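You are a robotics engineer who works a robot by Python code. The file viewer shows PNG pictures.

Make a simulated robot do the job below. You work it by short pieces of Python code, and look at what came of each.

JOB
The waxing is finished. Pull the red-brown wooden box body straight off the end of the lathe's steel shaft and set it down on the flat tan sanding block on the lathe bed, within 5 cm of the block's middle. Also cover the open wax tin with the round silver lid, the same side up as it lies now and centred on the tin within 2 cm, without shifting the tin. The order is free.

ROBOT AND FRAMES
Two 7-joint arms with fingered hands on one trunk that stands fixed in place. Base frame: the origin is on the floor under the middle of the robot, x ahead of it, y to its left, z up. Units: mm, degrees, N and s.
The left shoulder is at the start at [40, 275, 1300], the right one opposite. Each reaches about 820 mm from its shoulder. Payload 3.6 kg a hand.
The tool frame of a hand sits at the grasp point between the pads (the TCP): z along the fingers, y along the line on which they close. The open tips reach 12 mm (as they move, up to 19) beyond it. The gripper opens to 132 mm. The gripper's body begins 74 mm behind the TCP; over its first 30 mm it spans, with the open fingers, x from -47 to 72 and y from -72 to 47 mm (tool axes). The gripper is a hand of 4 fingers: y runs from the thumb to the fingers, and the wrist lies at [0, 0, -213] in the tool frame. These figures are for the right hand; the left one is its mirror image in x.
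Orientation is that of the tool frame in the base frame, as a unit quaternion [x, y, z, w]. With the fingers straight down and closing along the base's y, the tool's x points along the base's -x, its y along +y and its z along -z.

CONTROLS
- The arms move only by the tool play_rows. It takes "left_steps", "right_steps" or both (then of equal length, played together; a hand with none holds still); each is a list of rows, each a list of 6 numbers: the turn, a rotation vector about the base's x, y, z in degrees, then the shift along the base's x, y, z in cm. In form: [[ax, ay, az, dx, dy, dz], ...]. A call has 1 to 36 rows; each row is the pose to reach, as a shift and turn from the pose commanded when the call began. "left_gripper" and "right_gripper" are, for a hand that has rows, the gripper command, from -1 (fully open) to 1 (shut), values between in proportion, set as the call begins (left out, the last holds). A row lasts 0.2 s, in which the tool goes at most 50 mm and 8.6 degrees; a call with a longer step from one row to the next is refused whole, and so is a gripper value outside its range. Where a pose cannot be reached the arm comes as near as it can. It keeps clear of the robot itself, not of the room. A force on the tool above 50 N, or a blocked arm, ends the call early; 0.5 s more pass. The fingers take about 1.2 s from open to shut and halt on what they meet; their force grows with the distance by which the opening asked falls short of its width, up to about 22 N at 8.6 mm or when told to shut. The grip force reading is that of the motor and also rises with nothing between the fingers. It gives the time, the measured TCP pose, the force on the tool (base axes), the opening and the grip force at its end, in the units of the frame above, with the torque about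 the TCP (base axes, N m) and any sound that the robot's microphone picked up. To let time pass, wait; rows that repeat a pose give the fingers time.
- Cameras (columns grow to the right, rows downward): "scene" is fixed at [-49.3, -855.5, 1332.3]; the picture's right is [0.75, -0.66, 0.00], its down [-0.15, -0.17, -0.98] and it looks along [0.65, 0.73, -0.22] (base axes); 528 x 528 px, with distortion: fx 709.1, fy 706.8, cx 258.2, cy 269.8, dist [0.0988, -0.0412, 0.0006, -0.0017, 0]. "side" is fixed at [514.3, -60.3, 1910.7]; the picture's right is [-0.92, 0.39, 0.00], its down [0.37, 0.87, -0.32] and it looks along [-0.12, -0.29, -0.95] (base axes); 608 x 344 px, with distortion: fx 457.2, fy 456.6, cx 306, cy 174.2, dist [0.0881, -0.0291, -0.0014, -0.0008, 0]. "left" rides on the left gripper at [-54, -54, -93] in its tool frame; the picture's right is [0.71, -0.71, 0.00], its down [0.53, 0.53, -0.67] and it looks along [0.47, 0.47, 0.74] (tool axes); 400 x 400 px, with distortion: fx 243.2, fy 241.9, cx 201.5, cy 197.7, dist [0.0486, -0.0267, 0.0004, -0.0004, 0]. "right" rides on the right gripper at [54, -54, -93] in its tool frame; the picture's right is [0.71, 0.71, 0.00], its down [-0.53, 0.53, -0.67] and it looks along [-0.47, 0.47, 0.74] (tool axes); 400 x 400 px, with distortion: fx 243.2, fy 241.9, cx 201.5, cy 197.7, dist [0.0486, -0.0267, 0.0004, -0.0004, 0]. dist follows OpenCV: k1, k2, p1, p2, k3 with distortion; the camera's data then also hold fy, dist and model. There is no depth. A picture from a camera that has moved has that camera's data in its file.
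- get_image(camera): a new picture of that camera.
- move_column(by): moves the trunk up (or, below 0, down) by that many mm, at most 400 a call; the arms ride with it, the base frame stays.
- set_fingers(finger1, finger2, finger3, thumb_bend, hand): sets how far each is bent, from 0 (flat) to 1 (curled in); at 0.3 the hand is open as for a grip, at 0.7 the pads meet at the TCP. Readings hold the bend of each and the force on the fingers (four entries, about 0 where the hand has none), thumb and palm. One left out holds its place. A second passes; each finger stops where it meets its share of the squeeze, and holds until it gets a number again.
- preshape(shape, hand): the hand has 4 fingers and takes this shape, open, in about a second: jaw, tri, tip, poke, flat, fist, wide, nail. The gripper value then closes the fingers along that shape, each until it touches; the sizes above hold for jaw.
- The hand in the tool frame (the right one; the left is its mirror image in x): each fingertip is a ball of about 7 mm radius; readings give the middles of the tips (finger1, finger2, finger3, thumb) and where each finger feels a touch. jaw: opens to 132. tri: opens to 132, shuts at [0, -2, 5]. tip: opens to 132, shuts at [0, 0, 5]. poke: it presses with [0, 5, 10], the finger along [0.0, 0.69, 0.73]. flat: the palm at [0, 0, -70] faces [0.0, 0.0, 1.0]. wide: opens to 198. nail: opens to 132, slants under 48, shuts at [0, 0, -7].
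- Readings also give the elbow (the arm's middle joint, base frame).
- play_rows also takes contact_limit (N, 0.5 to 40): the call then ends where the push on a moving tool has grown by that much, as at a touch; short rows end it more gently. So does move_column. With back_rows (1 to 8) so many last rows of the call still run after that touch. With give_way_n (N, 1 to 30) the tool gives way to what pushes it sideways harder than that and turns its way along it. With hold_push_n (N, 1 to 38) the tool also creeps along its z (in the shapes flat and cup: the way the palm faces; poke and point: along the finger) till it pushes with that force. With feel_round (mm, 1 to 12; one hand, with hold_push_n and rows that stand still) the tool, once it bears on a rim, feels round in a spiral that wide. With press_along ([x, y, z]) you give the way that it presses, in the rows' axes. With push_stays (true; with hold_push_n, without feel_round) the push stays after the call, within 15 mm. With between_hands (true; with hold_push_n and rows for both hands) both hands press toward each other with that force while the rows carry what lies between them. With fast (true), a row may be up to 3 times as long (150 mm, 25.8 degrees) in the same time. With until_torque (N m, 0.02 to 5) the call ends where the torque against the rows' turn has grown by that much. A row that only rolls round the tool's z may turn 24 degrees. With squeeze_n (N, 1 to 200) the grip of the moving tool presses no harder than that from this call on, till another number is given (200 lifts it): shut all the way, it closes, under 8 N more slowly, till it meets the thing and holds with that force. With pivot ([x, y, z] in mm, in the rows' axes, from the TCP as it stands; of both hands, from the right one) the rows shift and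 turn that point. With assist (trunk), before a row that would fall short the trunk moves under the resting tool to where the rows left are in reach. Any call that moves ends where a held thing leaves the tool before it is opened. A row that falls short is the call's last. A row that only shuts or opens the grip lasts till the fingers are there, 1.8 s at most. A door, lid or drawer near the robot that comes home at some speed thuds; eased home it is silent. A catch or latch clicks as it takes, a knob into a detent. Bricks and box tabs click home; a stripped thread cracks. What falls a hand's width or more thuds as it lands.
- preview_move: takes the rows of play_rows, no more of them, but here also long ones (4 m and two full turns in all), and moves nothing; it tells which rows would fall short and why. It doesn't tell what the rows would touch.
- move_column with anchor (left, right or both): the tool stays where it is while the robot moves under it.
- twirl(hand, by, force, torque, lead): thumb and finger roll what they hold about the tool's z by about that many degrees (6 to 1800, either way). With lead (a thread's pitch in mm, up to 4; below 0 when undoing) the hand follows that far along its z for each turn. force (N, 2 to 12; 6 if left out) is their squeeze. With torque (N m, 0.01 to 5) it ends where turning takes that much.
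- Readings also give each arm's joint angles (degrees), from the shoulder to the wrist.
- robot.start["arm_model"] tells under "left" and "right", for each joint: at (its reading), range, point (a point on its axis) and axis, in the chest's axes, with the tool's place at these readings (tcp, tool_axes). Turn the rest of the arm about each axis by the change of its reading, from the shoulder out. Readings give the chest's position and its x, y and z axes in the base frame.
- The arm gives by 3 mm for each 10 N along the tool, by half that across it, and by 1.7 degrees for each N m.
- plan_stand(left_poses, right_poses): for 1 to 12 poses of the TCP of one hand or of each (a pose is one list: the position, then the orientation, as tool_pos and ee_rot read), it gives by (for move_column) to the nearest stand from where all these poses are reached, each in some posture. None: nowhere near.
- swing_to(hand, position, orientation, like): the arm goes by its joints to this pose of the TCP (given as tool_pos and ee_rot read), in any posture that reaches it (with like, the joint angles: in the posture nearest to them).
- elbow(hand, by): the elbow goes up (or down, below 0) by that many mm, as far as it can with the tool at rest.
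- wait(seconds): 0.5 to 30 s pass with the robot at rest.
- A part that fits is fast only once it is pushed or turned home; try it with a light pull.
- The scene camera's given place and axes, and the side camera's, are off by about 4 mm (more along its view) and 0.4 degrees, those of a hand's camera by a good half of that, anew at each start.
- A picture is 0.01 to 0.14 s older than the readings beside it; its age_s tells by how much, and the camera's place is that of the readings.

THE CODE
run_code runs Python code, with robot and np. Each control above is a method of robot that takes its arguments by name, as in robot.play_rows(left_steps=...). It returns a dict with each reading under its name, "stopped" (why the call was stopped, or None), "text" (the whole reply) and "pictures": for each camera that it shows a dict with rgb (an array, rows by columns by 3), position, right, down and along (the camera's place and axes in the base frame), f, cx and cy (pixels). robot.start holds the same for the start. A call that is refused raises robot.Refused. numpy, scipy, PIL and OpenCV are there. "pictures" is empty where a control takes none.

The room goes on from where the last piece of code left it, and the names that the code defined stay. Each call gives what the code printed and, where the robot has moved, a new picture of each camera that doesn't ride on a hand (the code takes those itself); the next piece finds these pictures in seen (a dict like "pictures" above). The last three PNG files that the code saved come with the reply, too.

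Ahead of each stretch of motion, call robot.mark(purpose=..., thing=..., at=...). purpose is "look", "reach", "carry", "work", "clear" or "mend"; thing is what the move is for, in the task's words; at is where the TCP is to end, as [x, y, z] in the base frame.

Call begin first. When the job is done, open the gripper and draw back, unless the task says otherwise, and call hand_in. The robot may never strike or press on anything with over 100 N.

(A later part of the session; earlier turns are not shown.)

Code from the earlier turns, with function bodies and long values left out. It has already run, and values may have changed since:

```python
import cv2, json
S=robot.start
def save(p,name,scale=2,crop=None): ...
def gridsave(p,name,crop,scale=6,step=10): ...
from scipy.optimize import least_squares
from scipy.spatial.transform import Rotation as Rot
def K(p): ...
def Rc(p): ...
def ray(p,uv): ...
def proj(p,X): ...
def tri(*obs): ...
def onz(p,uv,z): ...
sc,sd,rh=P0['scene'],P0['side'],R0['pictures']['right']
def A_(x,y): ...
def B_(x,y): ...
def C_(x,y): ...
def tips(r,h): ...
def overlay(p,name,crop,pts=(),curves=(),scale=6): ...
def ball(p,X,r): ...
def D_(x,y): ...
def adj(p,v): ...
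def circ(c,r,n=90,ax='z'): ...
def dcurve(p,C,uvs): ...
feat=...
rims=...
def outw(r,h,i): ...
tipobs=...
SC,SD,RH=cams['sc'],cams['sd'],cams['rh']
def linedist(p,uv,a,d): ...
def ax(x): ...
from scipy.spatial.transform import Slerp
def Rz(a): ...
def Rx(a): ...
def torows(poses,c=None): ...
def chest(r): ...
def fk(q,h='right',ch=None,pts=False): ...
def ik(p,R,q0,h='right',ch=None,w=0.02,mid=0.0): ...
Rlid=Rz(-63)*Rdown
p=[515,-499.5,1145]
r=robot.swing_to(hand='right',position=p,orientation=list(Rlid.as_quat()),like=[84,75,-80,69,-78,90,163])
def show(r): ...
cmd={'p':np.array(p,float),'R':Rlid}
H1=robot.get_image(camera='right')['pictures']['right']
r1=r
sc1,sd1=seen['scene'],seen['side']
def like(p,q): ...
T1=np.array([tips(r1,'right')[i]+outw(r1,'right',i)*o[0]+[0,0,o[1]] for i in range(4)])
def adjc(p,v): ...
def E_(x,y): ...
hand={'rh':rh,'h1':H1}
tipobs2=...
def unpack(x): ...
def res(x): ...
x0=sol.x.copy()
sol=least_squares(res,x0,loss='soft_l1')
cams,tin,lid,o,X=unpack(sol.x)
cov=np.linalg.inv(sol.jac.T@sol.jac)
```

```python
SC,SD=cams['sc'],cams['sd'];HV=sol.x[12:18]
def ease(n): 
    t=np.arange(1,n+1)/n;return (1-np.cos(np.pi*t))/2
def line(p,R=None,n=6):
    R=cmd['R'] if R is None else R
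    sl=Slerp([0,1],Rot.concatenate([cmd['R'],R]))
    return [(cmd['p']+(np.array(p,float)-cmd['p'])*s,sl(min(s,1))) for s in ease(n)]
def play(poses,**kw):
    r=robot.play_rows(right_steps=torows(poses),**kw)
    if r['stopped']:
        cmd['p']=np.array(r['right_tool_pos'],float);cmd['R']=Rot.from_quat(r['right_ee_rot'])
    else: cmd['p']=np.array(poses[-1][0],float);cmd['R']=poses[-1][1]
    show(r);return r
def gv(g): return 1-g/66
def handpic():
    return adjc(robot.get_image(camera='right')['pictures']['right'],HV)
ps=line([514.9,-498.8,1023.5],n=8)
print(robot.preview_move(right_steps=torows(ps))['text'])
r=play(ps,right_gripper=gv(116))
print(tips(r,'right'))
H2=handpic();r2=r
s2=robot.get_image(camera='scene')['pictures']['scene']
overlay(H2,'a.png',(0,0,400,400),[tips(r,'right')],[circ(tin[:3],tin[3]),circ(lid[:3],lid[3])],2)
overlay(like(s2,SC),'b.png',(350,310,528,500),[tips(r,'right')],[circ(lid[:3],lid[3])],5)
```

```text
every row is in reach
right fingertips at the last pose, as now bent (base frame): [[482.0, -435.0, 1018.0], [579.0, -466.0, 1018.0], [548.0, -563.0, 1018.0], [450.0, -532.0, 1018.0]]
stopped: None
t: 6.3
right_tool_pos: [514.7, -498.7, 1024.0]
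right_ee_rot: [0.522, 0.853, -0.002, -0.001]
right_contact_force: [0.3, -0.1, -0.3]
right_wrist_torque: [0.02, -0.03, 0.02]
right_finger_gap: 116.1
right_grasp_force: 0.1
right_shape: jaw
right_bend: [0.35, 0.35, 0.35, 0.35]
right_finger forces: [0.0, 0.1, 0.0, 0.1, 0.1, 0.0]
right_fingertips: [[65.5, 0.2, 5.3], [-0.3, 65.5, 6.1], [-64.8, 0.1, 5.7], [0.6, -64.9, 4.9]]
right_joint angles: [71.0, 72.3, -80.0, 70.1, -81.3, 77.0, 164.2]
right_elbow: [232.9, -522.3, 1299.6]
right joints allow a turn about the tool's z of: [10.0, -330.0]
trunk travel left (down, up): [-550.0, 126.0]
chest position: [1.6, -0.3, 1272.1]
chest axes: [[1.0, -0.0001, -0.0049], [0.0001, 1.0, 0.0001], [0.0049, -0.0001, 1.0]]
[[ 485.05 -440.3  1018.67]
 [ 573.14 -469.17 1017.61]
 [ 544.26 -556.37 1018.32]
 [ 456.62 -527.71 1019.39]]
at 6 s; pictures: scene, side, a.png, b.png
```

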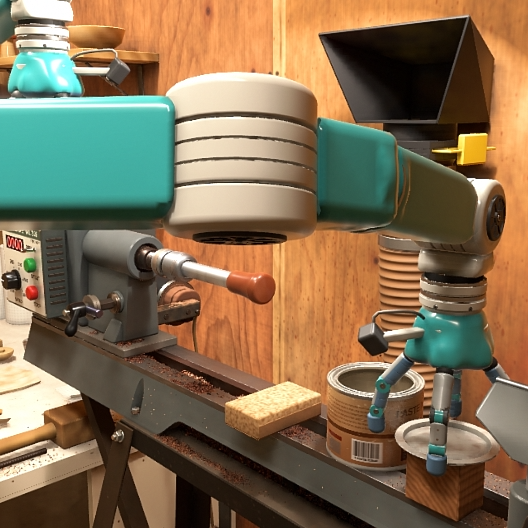

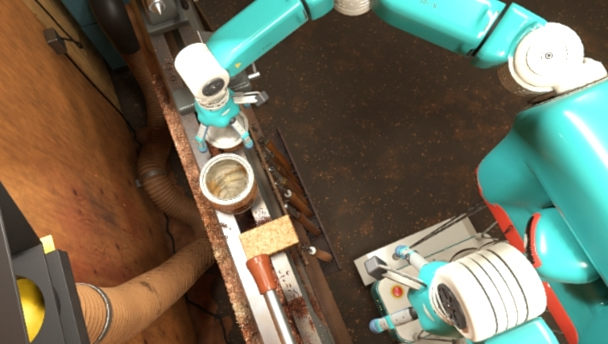

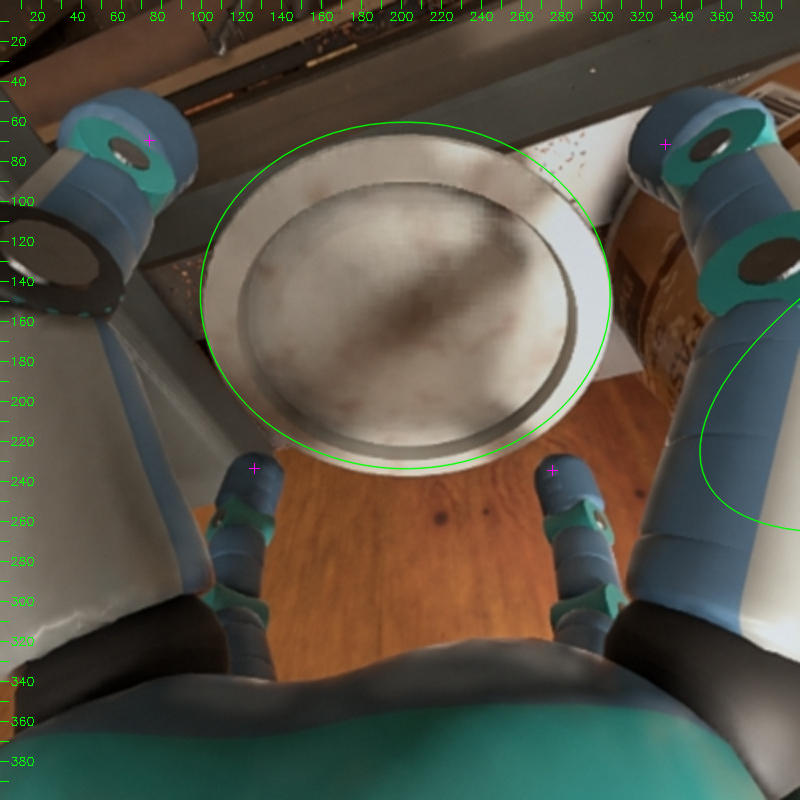

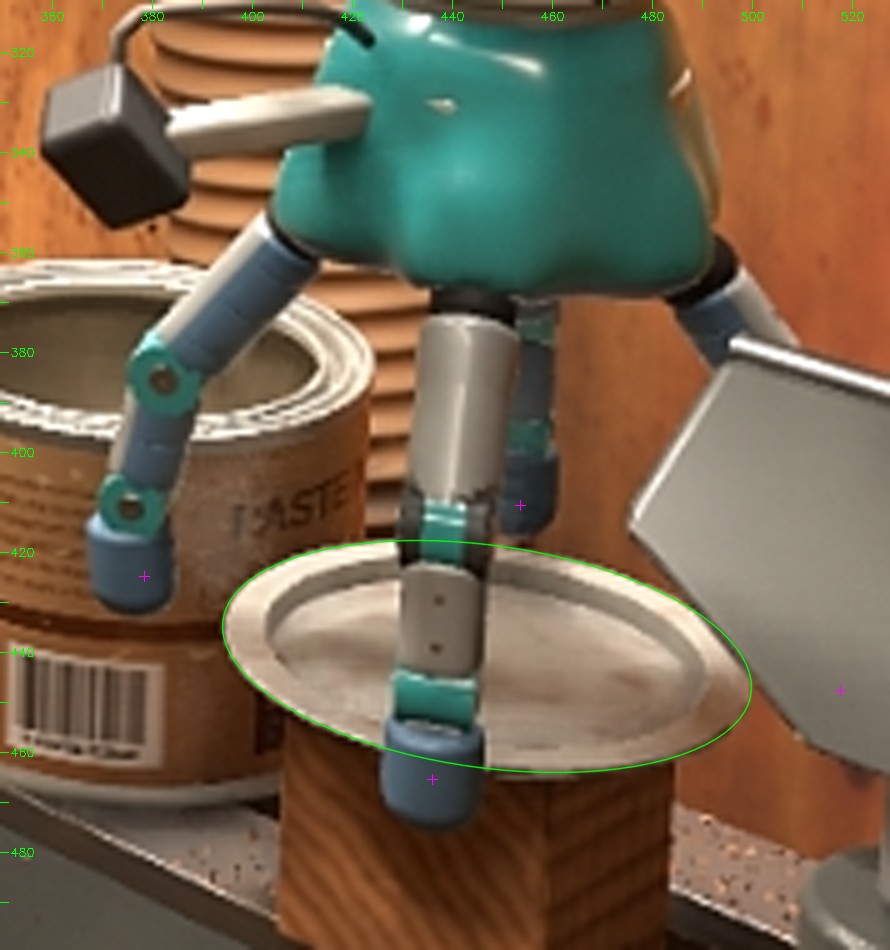

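```python
from scipy.ndimage import map_coordinates
gridsave(H2,'a.png',(80,50,330,260),5)
def rawhand(p):
    # undo the mount correction
    M=Rc(p).T@Rot.from_rotvec(np.radians(HV[3:6])).as_matrix().T
    q=dict(p);q['position']=p['position']-M@HV[:3];q['right'],q['down'],q['along']=M.T;return q
hand['h2']=rawhand(H2)
def F_(x,y): return (x/2-.5,y/2-.5)
rims['lid']['h2']=[F_(405,133),F_(202,305),F_(611,310),F_(408,476),F_(300,162),F_(560,195)]
x0=sol.x.copy()
sol=least_squares(res,x0,loss='soft_l1')
cams,tin,lid,o,X=unpack(sol.x)
print(sol.x[:18].reshape(3,6));print(tin,lid,o);print(X[:4]);print(np.round(sol.fun,1))
overlay(cams['h2'],'b.png',(80,50,330,260),[],[circ(lid[:3],lid[3])],5)
```

```text
[[ 1.74 -4.34 -1.07  0.32  0.22 -0.14]
 [-0.78 -1.65 -0.91  0.22 -0.07  0.13]
 [-1.28 -0.54  4.1  -0.64 -0.01  0.04]]
[ 550.33 -381.72 1035.78   54.31] [ 514.85 -498.42 1016.36   48.91] [1.58 3.49]
[[ 463.76 -279.23  977.7 ]
 [ 463.84 -217.96  979.21]
 [ 571.99 -278.84  978.89]
 [ 575.3  -215.82  977.93]]
[ 0.6 -1.4 -0.4  1.1  0.7 -0.5 -0.3 -0.5 -0.3  0.7 -0.2  0.4 -0.9 -0.4  2.7 -3.2 -0.   0.2 -1.1 -0.1 -1.1  0.3 -0.9 -0.5 -0.2 -0.1 -0.4  0.1  0.  -0.3 -0.2
 -0.3 -0.7  0.   0.3 -0.8  0.  -0.   0.  -0.  -0.  -0.   0.  -0.   0.8  0.4 -0.7  0.   0.5 -0.  -0.5  0.1  0.4  0.   0.9 -0.1  0.3  0.   0.5 -0.  -0.4 -0.1
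  0.1 -0.3 -0.8  0.  -0.2 -0.4  0.   0.2  0.2  0.1  0.1 -0.4  0.9 -0.2  0.4  1.2  0.1 -0.8 -0.9 -1.  -0.4  2.4  2.2 -0.9 -0.1  0.9 -0.3  0.4  0.5  1.4  0.1
 -0.1  0.3  0.1  0.7  0.6  1.   0.8  0.7  0.6  0.9  0.4 -0.1  1.2 -0.3 -0.5  1.1  0.9 -0.8 -0.6 -0.4 -1.5  0.8 -0.5  0.2  2.4 -2.6 -2.2 -0.1  0.3 -0.7 -0.8
  0.7 -0.4  1.   0.3 -0.3  1.1  0.6  0.2  0.4  0.1 -1.   0.2  0.2 -0.3  0.9 -0.2  1.1 -0.2  0.2  1.9  0.7 -0.3 -0.3 -0.3  0.2  0.1  0.4 -0.1 -0.3  1.5]
at 6 s; pictures: a.png, b.png
```

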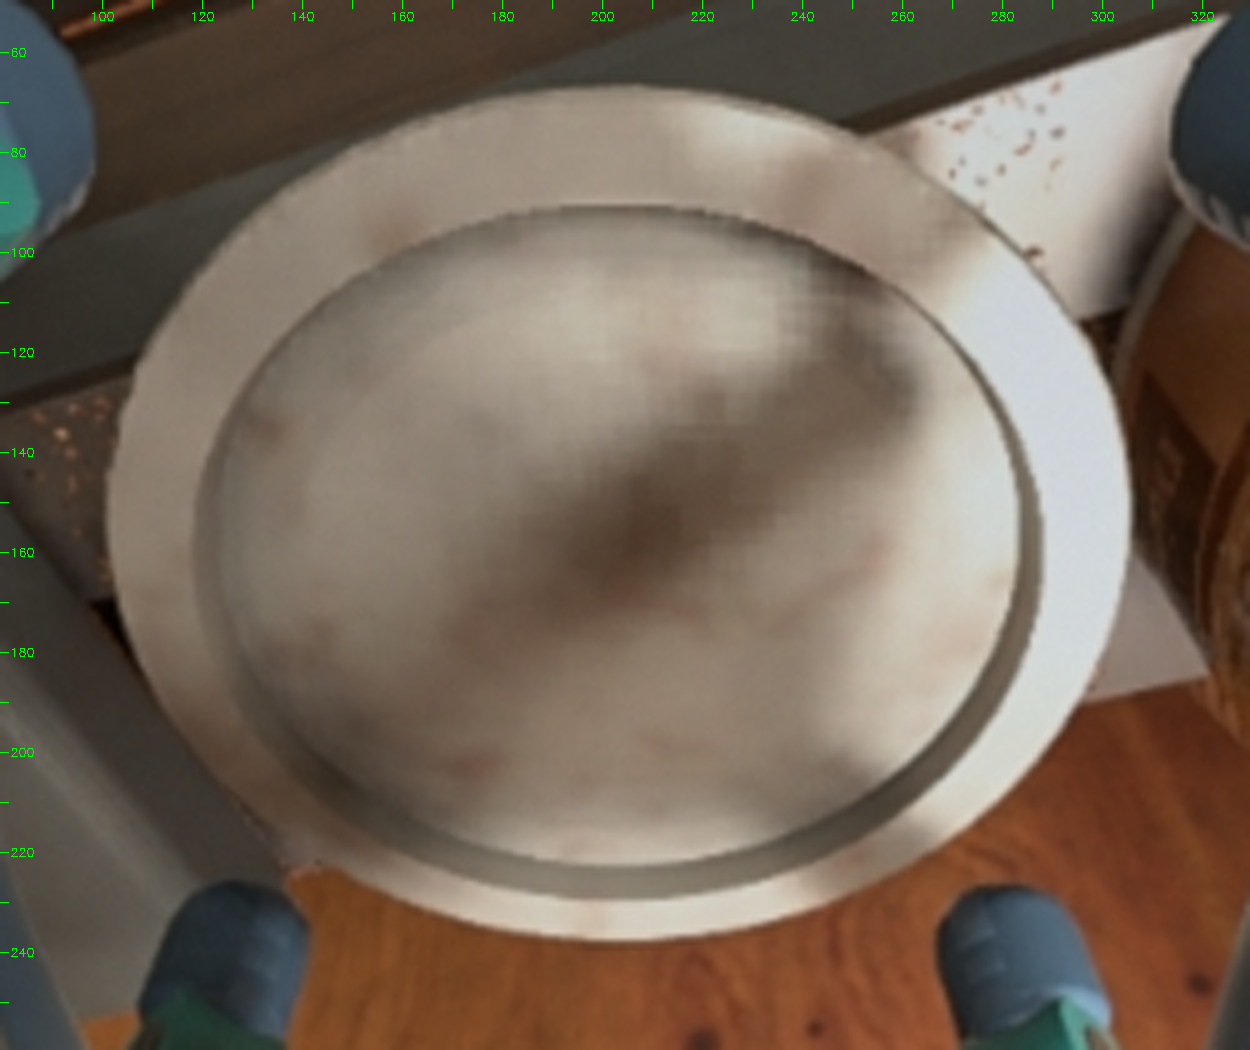

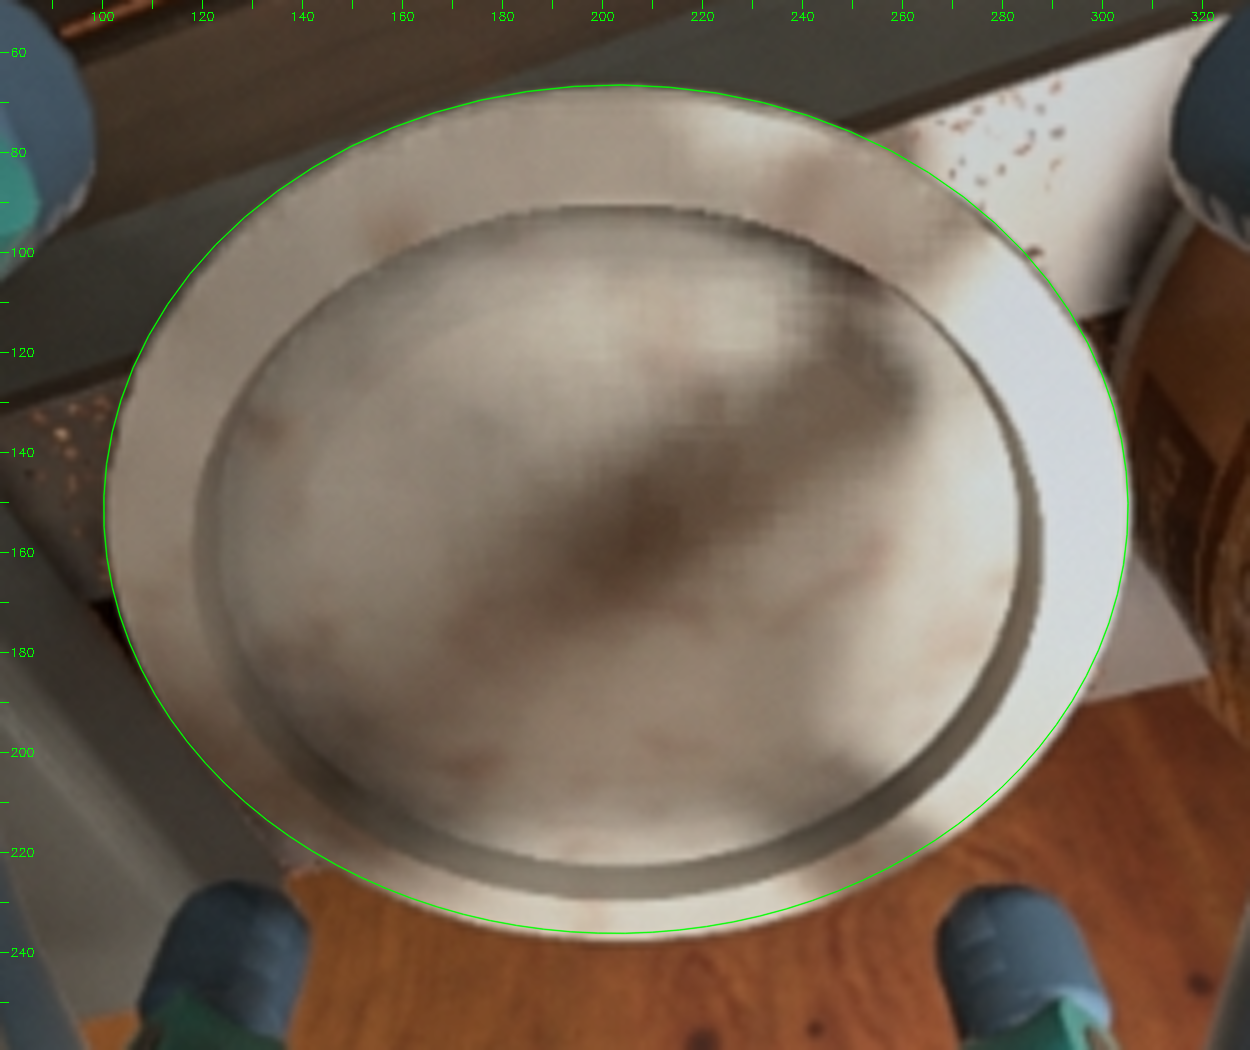

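```python
HV2=sol.x[12:18].copy();SC2,SD2=cams['sc'],cams['sd'];tin2,lid2=tin.copy(),lid.copy()
robot.mark(purpose='reach',thing='round silver lid',at=[515,-498.5,1018.3])
r=play([([515.2,-498.5,1018.3],Rlid)])
r=play([(cmd['p'],Rlid)],right_gripper=1,squeeze_n=8)
print(tips(r,'right'));r3=r
H3=robot.get_image(camera='right')['pictures']['right']
s3=robot.get_image(camera='scene')['pictures']['scene']
overlay(adjc(H3,HV2),'a.png',(0,0,400,400),[tips(r,'right')],[circ(lid[:3],lid[3])],2)
overlay(like(s3,SC2),'b.png',(350,310,528,500),[tips(r,'right')],[circ(lid[:3],lid[3])],5)
```

```text
stopped: None
t: 6.8
right_tool_pos: [514.5, -498.2, 1018.8]
right_ee_rot: [0.522, 0.853, -0.002, -0.001]
right_contact_force: [-0.3, 0.0, -0.5]
right_wrist_torque: [0.01, 0.0, 0.0]
right_finger_gap: 116.1
right_grasp_force: 0.0
right_shape: jaw
right_bend: [0.35, 0.35, 0.35, 0.35]
right_finger forces: [0.0, 0.1, 0.0, 0.1, 0.0, 0.0]
right_fingertips: [[65.5, 0.2, 5.3], [-0.3, 65.5, 6.1], [-64.8, 0.1, 5.7], [0.6, -64.9, 4.9]]
right_joint angles: [70.5, 72.0, -80.0, 69.9, -81.5, 76.5, 164.2]
right_elbow: [228.7, -525.7, 1296.0]
right joints allow a turn about the tool's z of: [10.0, -330.0]
trunk travel left (down, up): [-550.0, 126.0]
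chest position: [1.8, -0.3, 1272.1]
chest axes: [[1.0, -0.0001, -0.0051], [0.0001, 1.0, 0.0001], [0.0051, -0.0001, 1.0]]
stopped: None
t: 8.5
right_tool_pos: [514.5, -498.1, 1018.8]
right_ee_rot: [0.522, 0.853, -0.001, -0.001]
right_contact_force: [-0.3, 1.1, 0.2]
right_mean force: [-0.18, -0.11, 0.17]
right_wrist_torque: [0.0, -0.01, -0.01]
right_finger_gap: 88.1
right_grasp_force: 7.4
right_shape: jaw
right_bend: [0.45, 0.46, 0.45, 0.41]
right_finger forces: [3.0, 1.8, 2.9, 0.0, 2.4, 0.0]
right_fingertips: [[48.5, 0.2, 4.5], [-0.3, 45.9, 4.2], [-48.1, 0.3, 5.3], [-0.1, -51.0, 6.8]]
right_touch: [[45.4, -0.9, 1.7], [-0.2, 50.3, -14.3], [-50.9, 0.0, -11.5], [0.1, -46.2, 2.8]]
right_joint angles: [70.5, 72.0, -80.0, 69.9, -81.5, 76.4, 164.2]
right_elbow: [228.7, -525.7, 1296.0]
right joints allow a turn about the tool's z of: [10.0, -330.0]
trunk travel left (down, up): [-550.0, 126.0]
chest position: [1.7, -0.3, 1272.1]
chest axes: [[1.0, 0.0, -0.005], [0.0, 1.0, 0.0001], [0.005, -0.0001, 1.0]]
[[ 492.59 -454.83 1014.33]
 [ 555.5  -477.48 1014.47]
 [ 536.64 -540.8  1013.47]
 [ 469.11 -521.4  1012.14]]
at 9 s; pictures: scene, side, a.png, b.png
```

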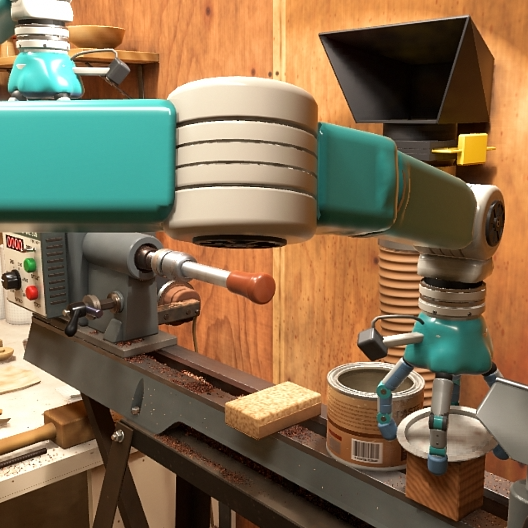

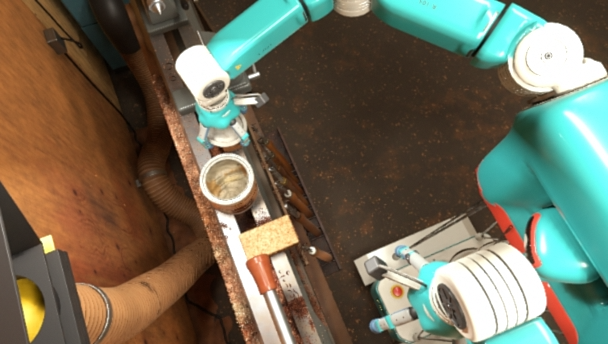

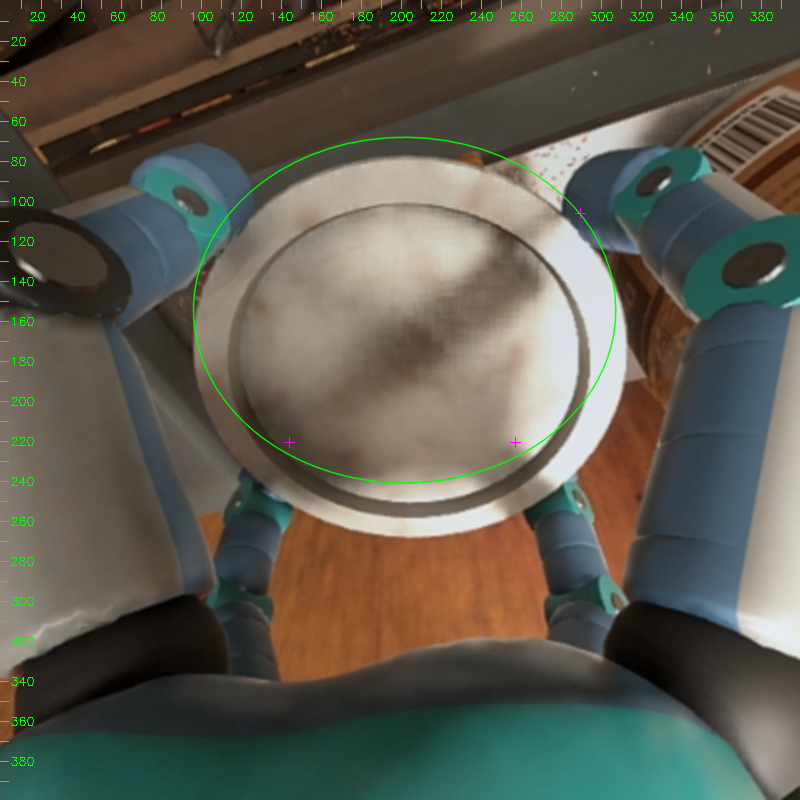

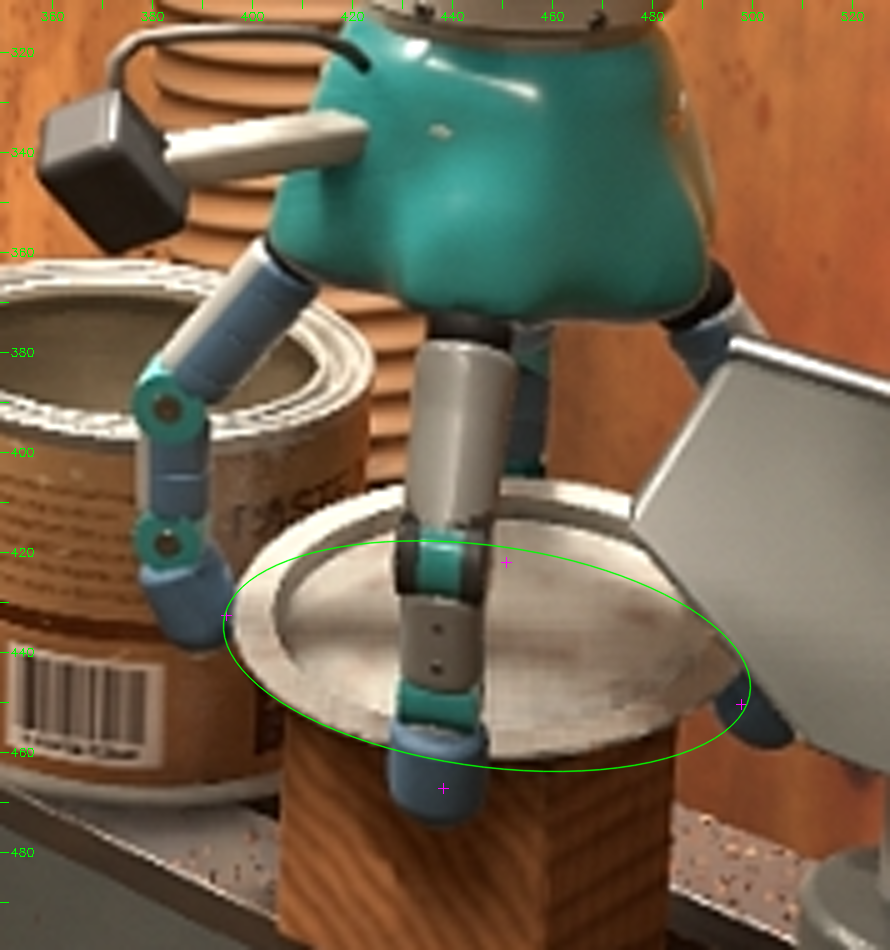

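```python
def circ3(c,n,r,N=120):
    n=np.array(n,float);n/=np.linalg.norm(n);a=np.cross(n,[0,1,0.]);a/=np.linalg.norm(a);b=np.cross(n,a)
    t=np.linspace(0,2*np.pi,N);return np.array(c)+r*(np.outer(np.cos(t),a)+np.outer(np.sin(t),b))
def edges(p,C,w=4,step=3,thr=6):
    g=cv2.GaussianBlur(p['rgb'].astype(np.float32),(0,0),0.7)
    q=proj(p,C);out=[]
    for i in range(1,len(q)-1,step):
        t=q[i+1]-q[i-1];t/=np.linalg.norm(t);n=np.array([t[1],-t[0]])
        s=np.arange(-w,w+.01,.25);pts=q[i]+np.outer(s,n)
        if pts.min()<1 or pts[:,0].max()>g.shape[1]-2 or pts[:,1].max()>g.shape[0]-2: continue
        v=np.stack([map_coordinates(g[...,k],[pts[:,1],pts[:,0]],order=3,prefilter=True) for k in range(3)],1)
        d=np.linalg.norm(np.gradient(v,.25,axis=0),axis=1);j=d.argmax()
        if 0<j<len(s)-1 and d[j]>thr: out.append(pts[j])
    return np.array(out)
h3=adjc(H3,HV2)
man=[F_(405,155),F_(194,340),F_(627,350),F_(410,538),F_(300,181),F_(520,183),F_(215,420),F_(600,440),F_(320,520),F_(500,520)]
mans=[(350+x/5-.5,310+y/5-.5) for x,y in [(230,612),(520,477),(330,497),(520,760),(300,722),(640,735)]]
def lidfit(obs,x0):
    f=lambda x:np.concatenate([dcurve(p,circ3(x[:3],[x[3],x[4],1],48.95),u)*w for p,u,w in obs])
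    s=least_squares(f,x0,loss='soft_l1',f_scale=0.5,x_scale=[1,1,1,.02,.02]);return s.x,s.fun
x,f=lidfit([(h3,man,1),(SC2,mans,1)],[517,-499,1025,-.2,.05])
print(x,np.degrees(np.arctan(np.hypot(x[3],x[4]))),f)
e=edges(h3,circ3(x[:3],[x[3],x[4],1],48.95),w=2.5)
x,f=lidfit([(h3,e,1),(SC2,mans,1)],x);print(x,np.degrees(np.arctan(np.hypot(x[3],x[4]))),np.abs(f).mean())
lidH=x.copy();print('offset from TCP',x[:3]-np.array(r3['right_tool_pos']))
overlay(h3,'a.png',(60,50,340,300),[],[circ3(x[:3],[x[3],x[4],1],48.95)],4)
overlay(like(s3,SC2),'b.png',(350,370,528,500),[],[circ3(x[:3],[x[3],x[4],1],48.95)],6)
```

```text
[ 517.44 -498.43 1024.38   -0.22    0.03] 12.389476943727667 [-0.11  0.79  0.37  0.21 -0.16 -0.23 -0.71 -0.06  0.68 -0.74  0.84 -1.44  1.2   0.16  1.62 -0.06]
[ 517.57 -498.6  1025.03   -0.2     0.02] 11.218764894859076 0.40875361202215776
offset from TCP [ 3.07 -0.5   6.23]
at 9 s; pictures: a.png, b.png
```

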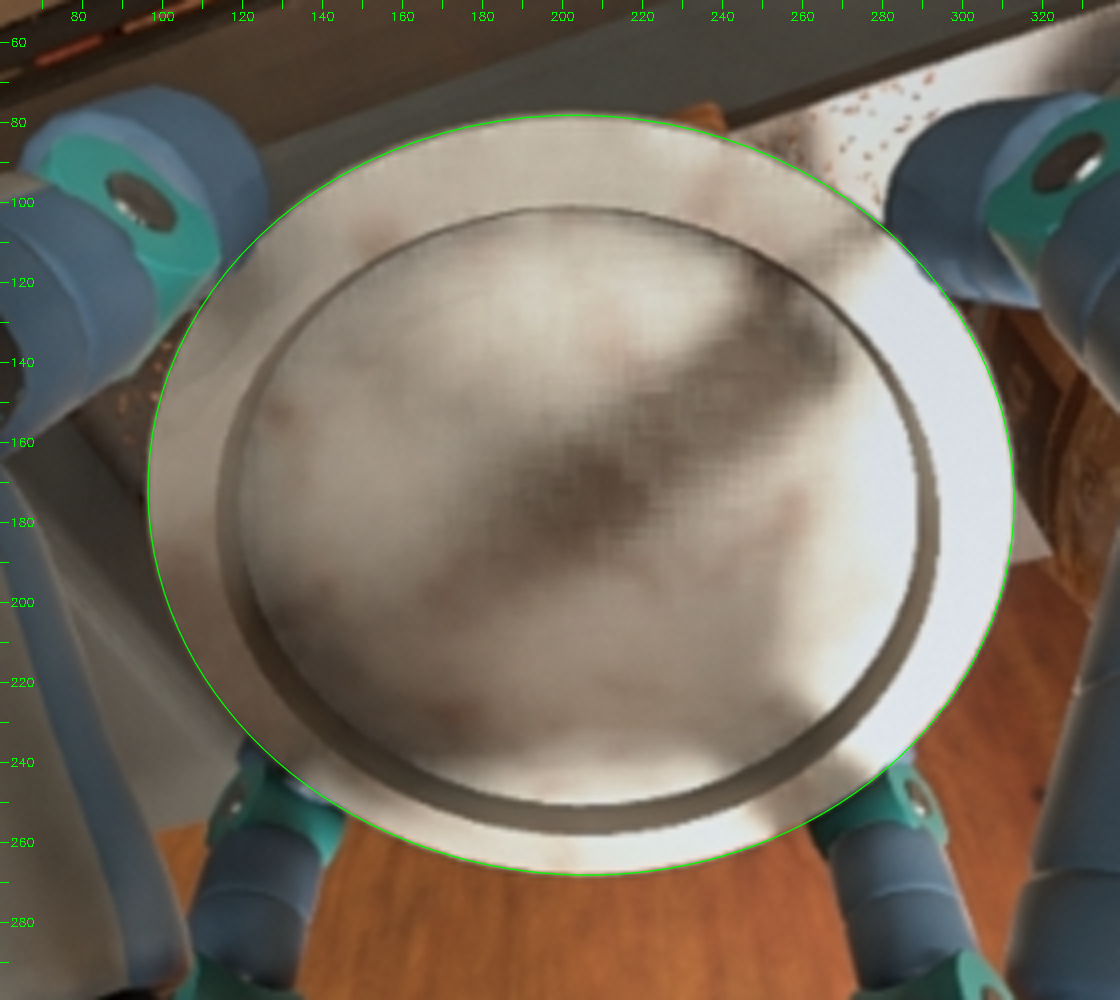

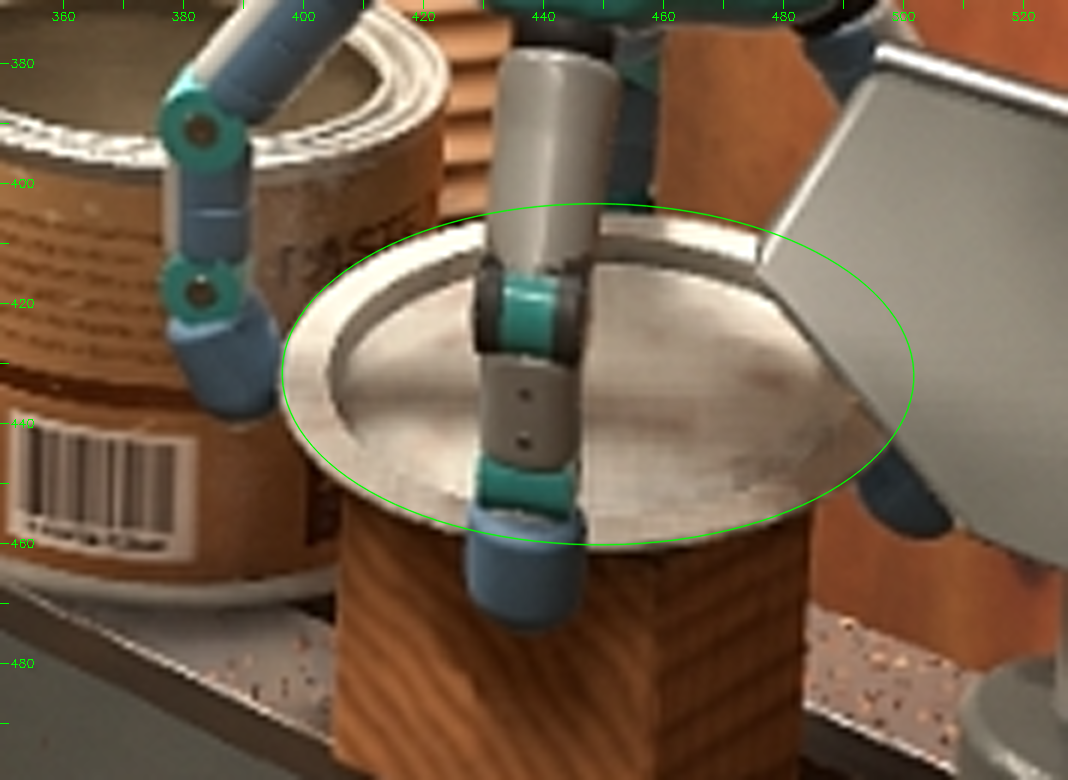

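```python
robot.mark(purpose='carry',thing='round silver lid',at=[548.5,-381.5,1046])
p0=cmd['p'].copy();p1=np.array([548.5,-381.5,1057])
zs=[1022,1031,1043,1055,1064,1069,1071,1070,1067,1063,1059,1057]
ss=[0,0,0.0,0.04,0.14,0.30,0.50,0.70,0.86,0.96,1,1]
ps=[(np.r_[(p0+(p1-p0)*s_)[:2],z],Rlid) for s_,z in zip(ss,zs)]
print(robot.preview_move(right_steps=torows(ps))['text'])
r=play(ps);r4=r
H4=robot.get_image(camera='right')['pictures']['right']
s4=robot.get_image(camera='scene')['pictures']['scene']
d4=robot.get_image(camera='side')['pictures']['side']
lc=lidH[:3]+np.array(r['right_tool_pos'])-np.array(r3['right_tool_pos'])
C=circ3(lc,[lidH[3],lidH[4],1],48.95)
overlay(adjc(H4,HV2),'a.png',(60,30,340,300),[],[C,circ(tin[:3],tin[3])],4)
overlay(like(s4,SC2),'b.png',(300,300,480,450),[],[C,circ(tin[:3],tin[3])],6)
overlay(like(d4,SD2),'c.png',(170,110,290,230),[],[C,circ(tin[:3],tin[3])],7)
```

```text
every row is in reach
right fingertips at the last pose, as now bent (base frame): [[526.0, -338.0, 1052.0], [589.0, -361.0, 1052.0], [570.0, -424.0, 1052.0], [503.0, -405.0, 1051.0]]
stopped: None
t: 11.5
right_tool_pos: [548.7, -381.0, 1056.8]
right_ee_rot: [0.522, 0.853, -0.001, -0.001]
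right_contact_force: [-0.2, 0.4, -0.3]
right_wrist_torque: [-0.02, 0.0, -0.03]
right_finger_gap: 71.7
right_grasp_force: 8.4
right_shape: jaw
right_bend: [0.49, 0.52, 0.49, 0.47]
right_finger forces: [7.4, 2.3, 7.6, 0.0, 6.5, 0.1]
right_fingertips: [[42.1, -0.3, 3.8], [-0.7, 35.8, 3.4], [-41.1, -0.1, 4.2], [-0.2, -45.3, 4.3]]
right_touch: [[49.2, 0.8, -12.5], [-0.2, 49.8, -34.4], [-49.7, -0.2, -12.7], [0.4, -41.2, 3.0]]
right_joint angles: [100.9, 59.0, -119.9, 72.5, -57.9, 64.4, 172.5]
right_elbow: [291.9, -444.4, 1385.9]
right joints allow a turn about the tool's z of: [0.0, -350.0]
trunk travel left (down, up): [-550.0, 126.0]
chest position: [3.4, 0.4, 1272.4]
chest axes: [[1.0, 0.0, -0.0052], [0.0, 1.0, 0.0001], [0.0052, -0.0001, 1.0]]
at 12 s; pictures: scene, side, a.png, b.png, c.png
```

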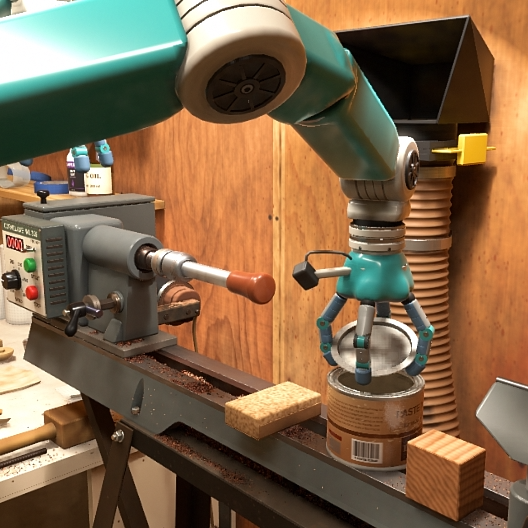

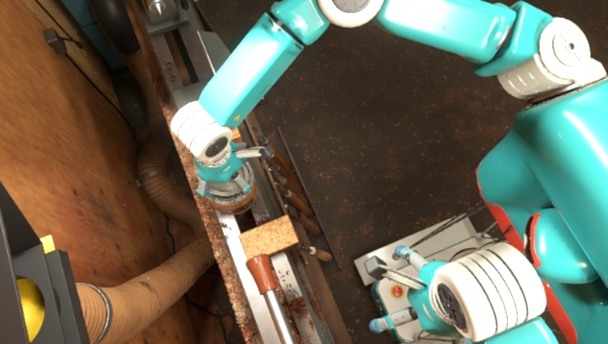

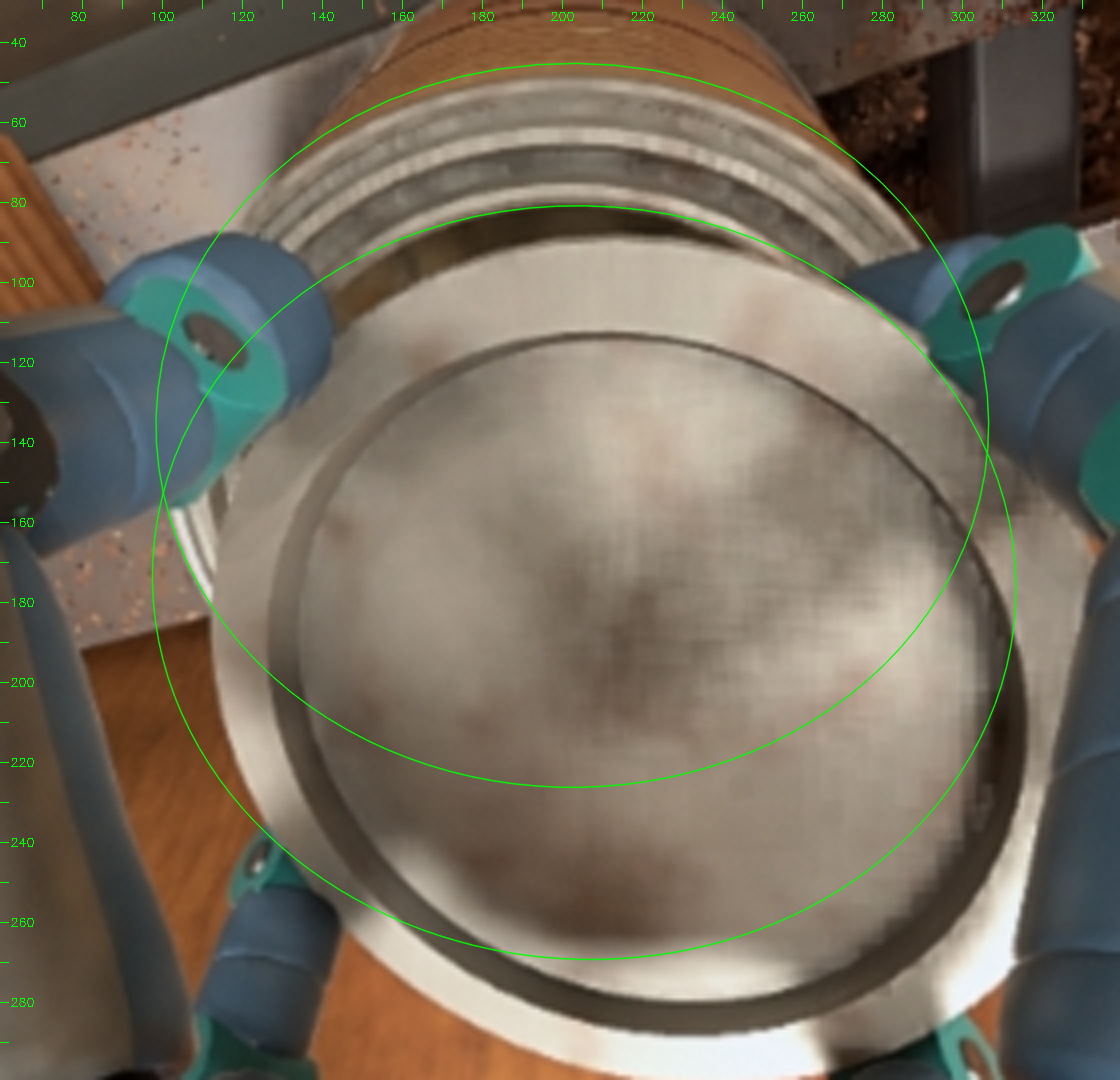

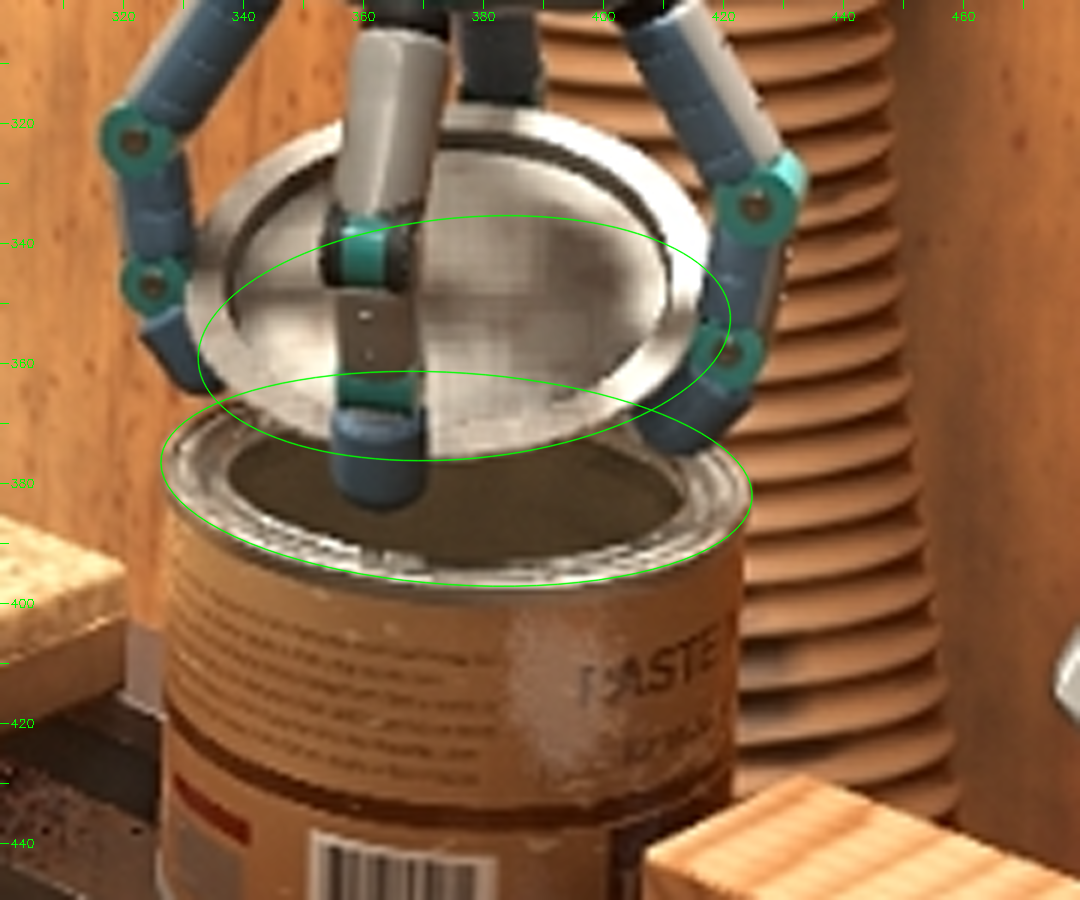

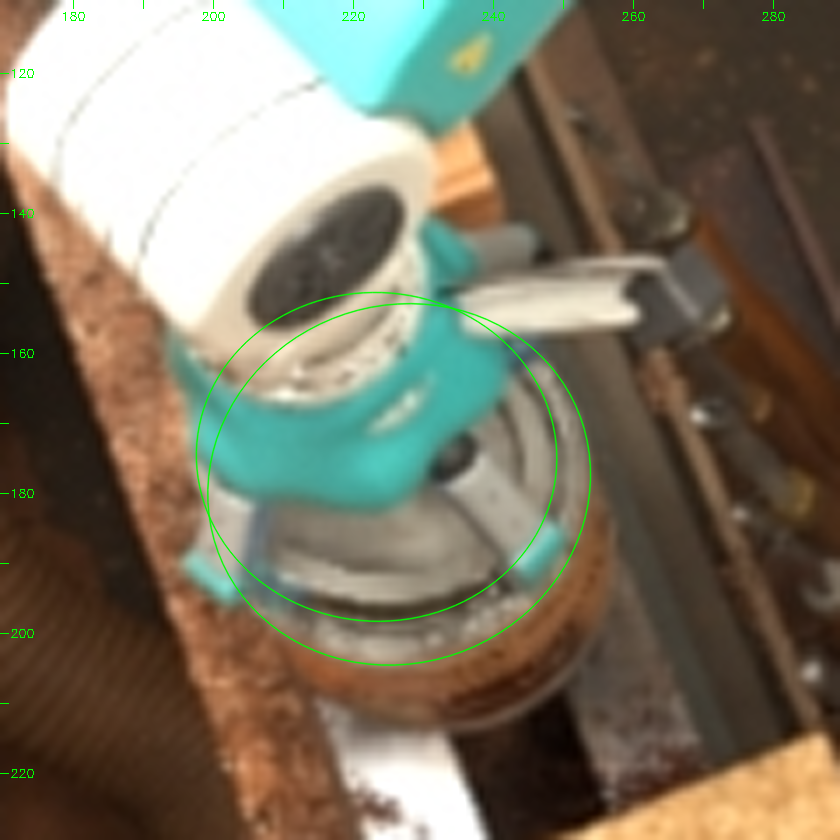

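```python
h4=adjc(H4,HV2)
def G_(x,y): return (60+x/4-.5,30+y/4-.5)
def J_(x,y): return (300+x/6-.5,300+y/6-.5)
man=[G_(615,236),G_(430,280),G_(800,270),G_(212,640),G_(250,800),G_(400,970),G_(550,1050),G_(1100,555),G_(1000,995)]
mans=[J_(190,280),J_(300,135),J_(470,103),J_(600,128),J_(700,215),J_(480,450),J_(600,410),J_(260,410)]
x,f=lidfit([(h4,man,1),(SC2,mans,1)],[553,-379,1072,-.36,-.18])
print('lid',x,np.degrees(np.arctan(np.hypot(x[3],x[4]))),f,'rel',x[:3]-np.array(r4['right_tool_pos']))
tn=[G_(580,77),G_(400,110),G_(300,160),G_(760,115),G_(880,200),G_(172,515)]
s=least_squares(lambda c:np.r_[dcurve(h4,circ(c,54.3),tn),dcurve(SC2,circ(c,54.3),rims['tin']['sc'])],tin[:3]);print('tin',s.x,s.fun)
tin4=s.x
def onplane(p,uv,a,n):
    d=ray(p,uv);return p['position']+d*((a-p['position'])@n)/(d@n)
tp=np.array(r4['right_tool_pos']);R4=Rot.from_quat(r4['right_ee_rot'])
for uv in (J_(685,455),J_(212,395)):
    q=onplane(SC2,uv,tp,R4.apply([0,1,0]));print(q,R4.inv().apply(q-tp))
print(tips(r4,'right'))
C=circ3(x[:3],[x[3],x[4],1],48.95);print('lowest flange point',C[C[:,2].argmin()],np.linalg.norm(C[C[:,2].argmin()][:2]-tin4[:2]))
```

```text
lid [ 552.33 -377.72 1074.48   -0.39   -0.19] 23.57202093133465 [ 0.42 -0.39 -0.04 -0.02  1.5  -0.19 -0.37 -0.31  2.03 -0.88  0.13 -0.35 -0.19 -0.73  0.21 -1.04  1.03] rel [ 3.63  3.28 17.68]
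tin [ 551.4  -382.13 1035.47] [-0.22 -0.39  0.78  0.06 -0.73 -0.51  0.67 -0.92  0.17 -0.23 -0.16 -0.07  0.06 -0.61]
[ 568.78 -420.35 1045.36] [-44.18   0.    11.41]
[ 528.33 -341.21 1045.16] [44.7  -0.   11.67]
[[ 529.26 -343.65 1053.03]
 [ 580.89 -365.33 1053.3 ]
 [ 567.3  -417.65 1052.57]
 [ 508.44 -401.8  1052.62]]
lowest flange point [ 512.05 -397.48 1054.91] 42.24399325821422
at 12 s; pictures: none, as the robot has not moved
```

```python
robot.mark(purpose='carry',thing='round silver lid',at=[545.5,-385,1049.2])
r=play(line([545.5,-385,1049.2],n=3),contact_limit=3)
def look3(r,tag=''):
    H=robot.get_image(camera='right')['pictures']['right']
    s=robot.get_image(camera='scene')['pictures']['scene']
    d=robot.get_image(camera='side')['pictures']['side']
    overlay(adjc(H,HV2),'a.png',(60,30,340,300),[],[circ(tin[:3],tin[3])],4)
    overlay(like(s,SC2),'b.png',(300,300,480,450),[],[],6)
    return adjc(H,HV2),like(s,SC2),like(d,SD2)
if not r['stopped']:
    r=play([(cmd['p'],cmd['R'])]*2,right_gripper=gv(84))
h5,s5,d5=look3(r);r5=r
```

```text
stopped: None
t: 12.6
right_tool_pos: [545.6, -384.7, 1050.1]
right_ee_rot: [0.522, 0.853, -0.002, -0.001]
right_contact_force: [-0.4, 0.7, -0.3]
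right_wrist_torque: [0.0, 0.0, 0.04]
right_finger_gap: 71.7
right_grasp_force: 8.2
right_shape: jaw
right_bend: [0.49, 0.52, 0.49, 0.47]
right_finger forces: [7.5, 2.1, 7.6, 0.0, 6.5, 0.0]
right_fingertips: [[42.1, -0.3, 3.8], [-0.2, 36.7, 4.1], [-41.1, -0.1, 4.2], [-0.2, -45.3, 4.3]]
right_touch: [[49.6, 0.3, -11.6], [-0.4, 49.1, -34.3], [-49.0, -0.1, -12.6], [0.2, -39.5, 4.3]]
right_joint angles: [100.1, 59.5, -120.1, 73.2, -58.4, 63.4, 172.5]
right_elbow: [285.6, -449.7, 1380.4]
right joints allow a turn about the tool's z of: [0.0, -350.0]
trunk travel left (down, up): [-550.0, 126.0]
chest position: [3.4, 0.4, 1272.4]
chest axes: [[1.0, 0.0, -0.0052], [0.0, 1.0, 0.0001], [0.0052, -0.0001, 1.0]]
stopped: None
t: 13.9
right_tool_pos: [545.7, -384.5, 1050.4]
right_ee_rot: [0.522, 0.853, -0.002, -0.001]
right_contact_force: [0.0, -0.1, 0.9]
right_mean force: [0.06, -0.11, 0.03]
right_wrist_torque: [0.02, 0.0, -0.01]
right_finger_gap: 83.9
right_grasp_force: 0.1
right_shape: jaw
right_bend: [0.44, 0.45, 0.45, 0.45]
right_finger forces: [0.1, 0.2, 0.1, 0.0, 0.4, 0.0]
right_fingertips: [[49.3, 0.5, 5.7], [0.4, 48.2, 4.8], [-49.1, 0.5, 5.7], [-0.3, -49.5, 4.8]]
right_touch: [-, -, -, [-0.3, -43.9, 2.1]]
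right_joint angles: [100.2, 59.5, -120.1, 73.2, -58.4, 63.4, 172.5]
right_elbow: [285.6, -449.7, 1380.4]
right joints allow a turn about the tool's z of: [0.0, -350.0]
trunk travel left (down, up): [-550.0, 126.0]
chest position: [3.3, 0.4, 1272.4]
chest axes: [[1.0, 0.0, -0.0052], [0.0, 1.0, 0.0001], [0.0052, -0.0001, 1.0]]
at 14 s; pictures: scene, side, a.png, b.png
```

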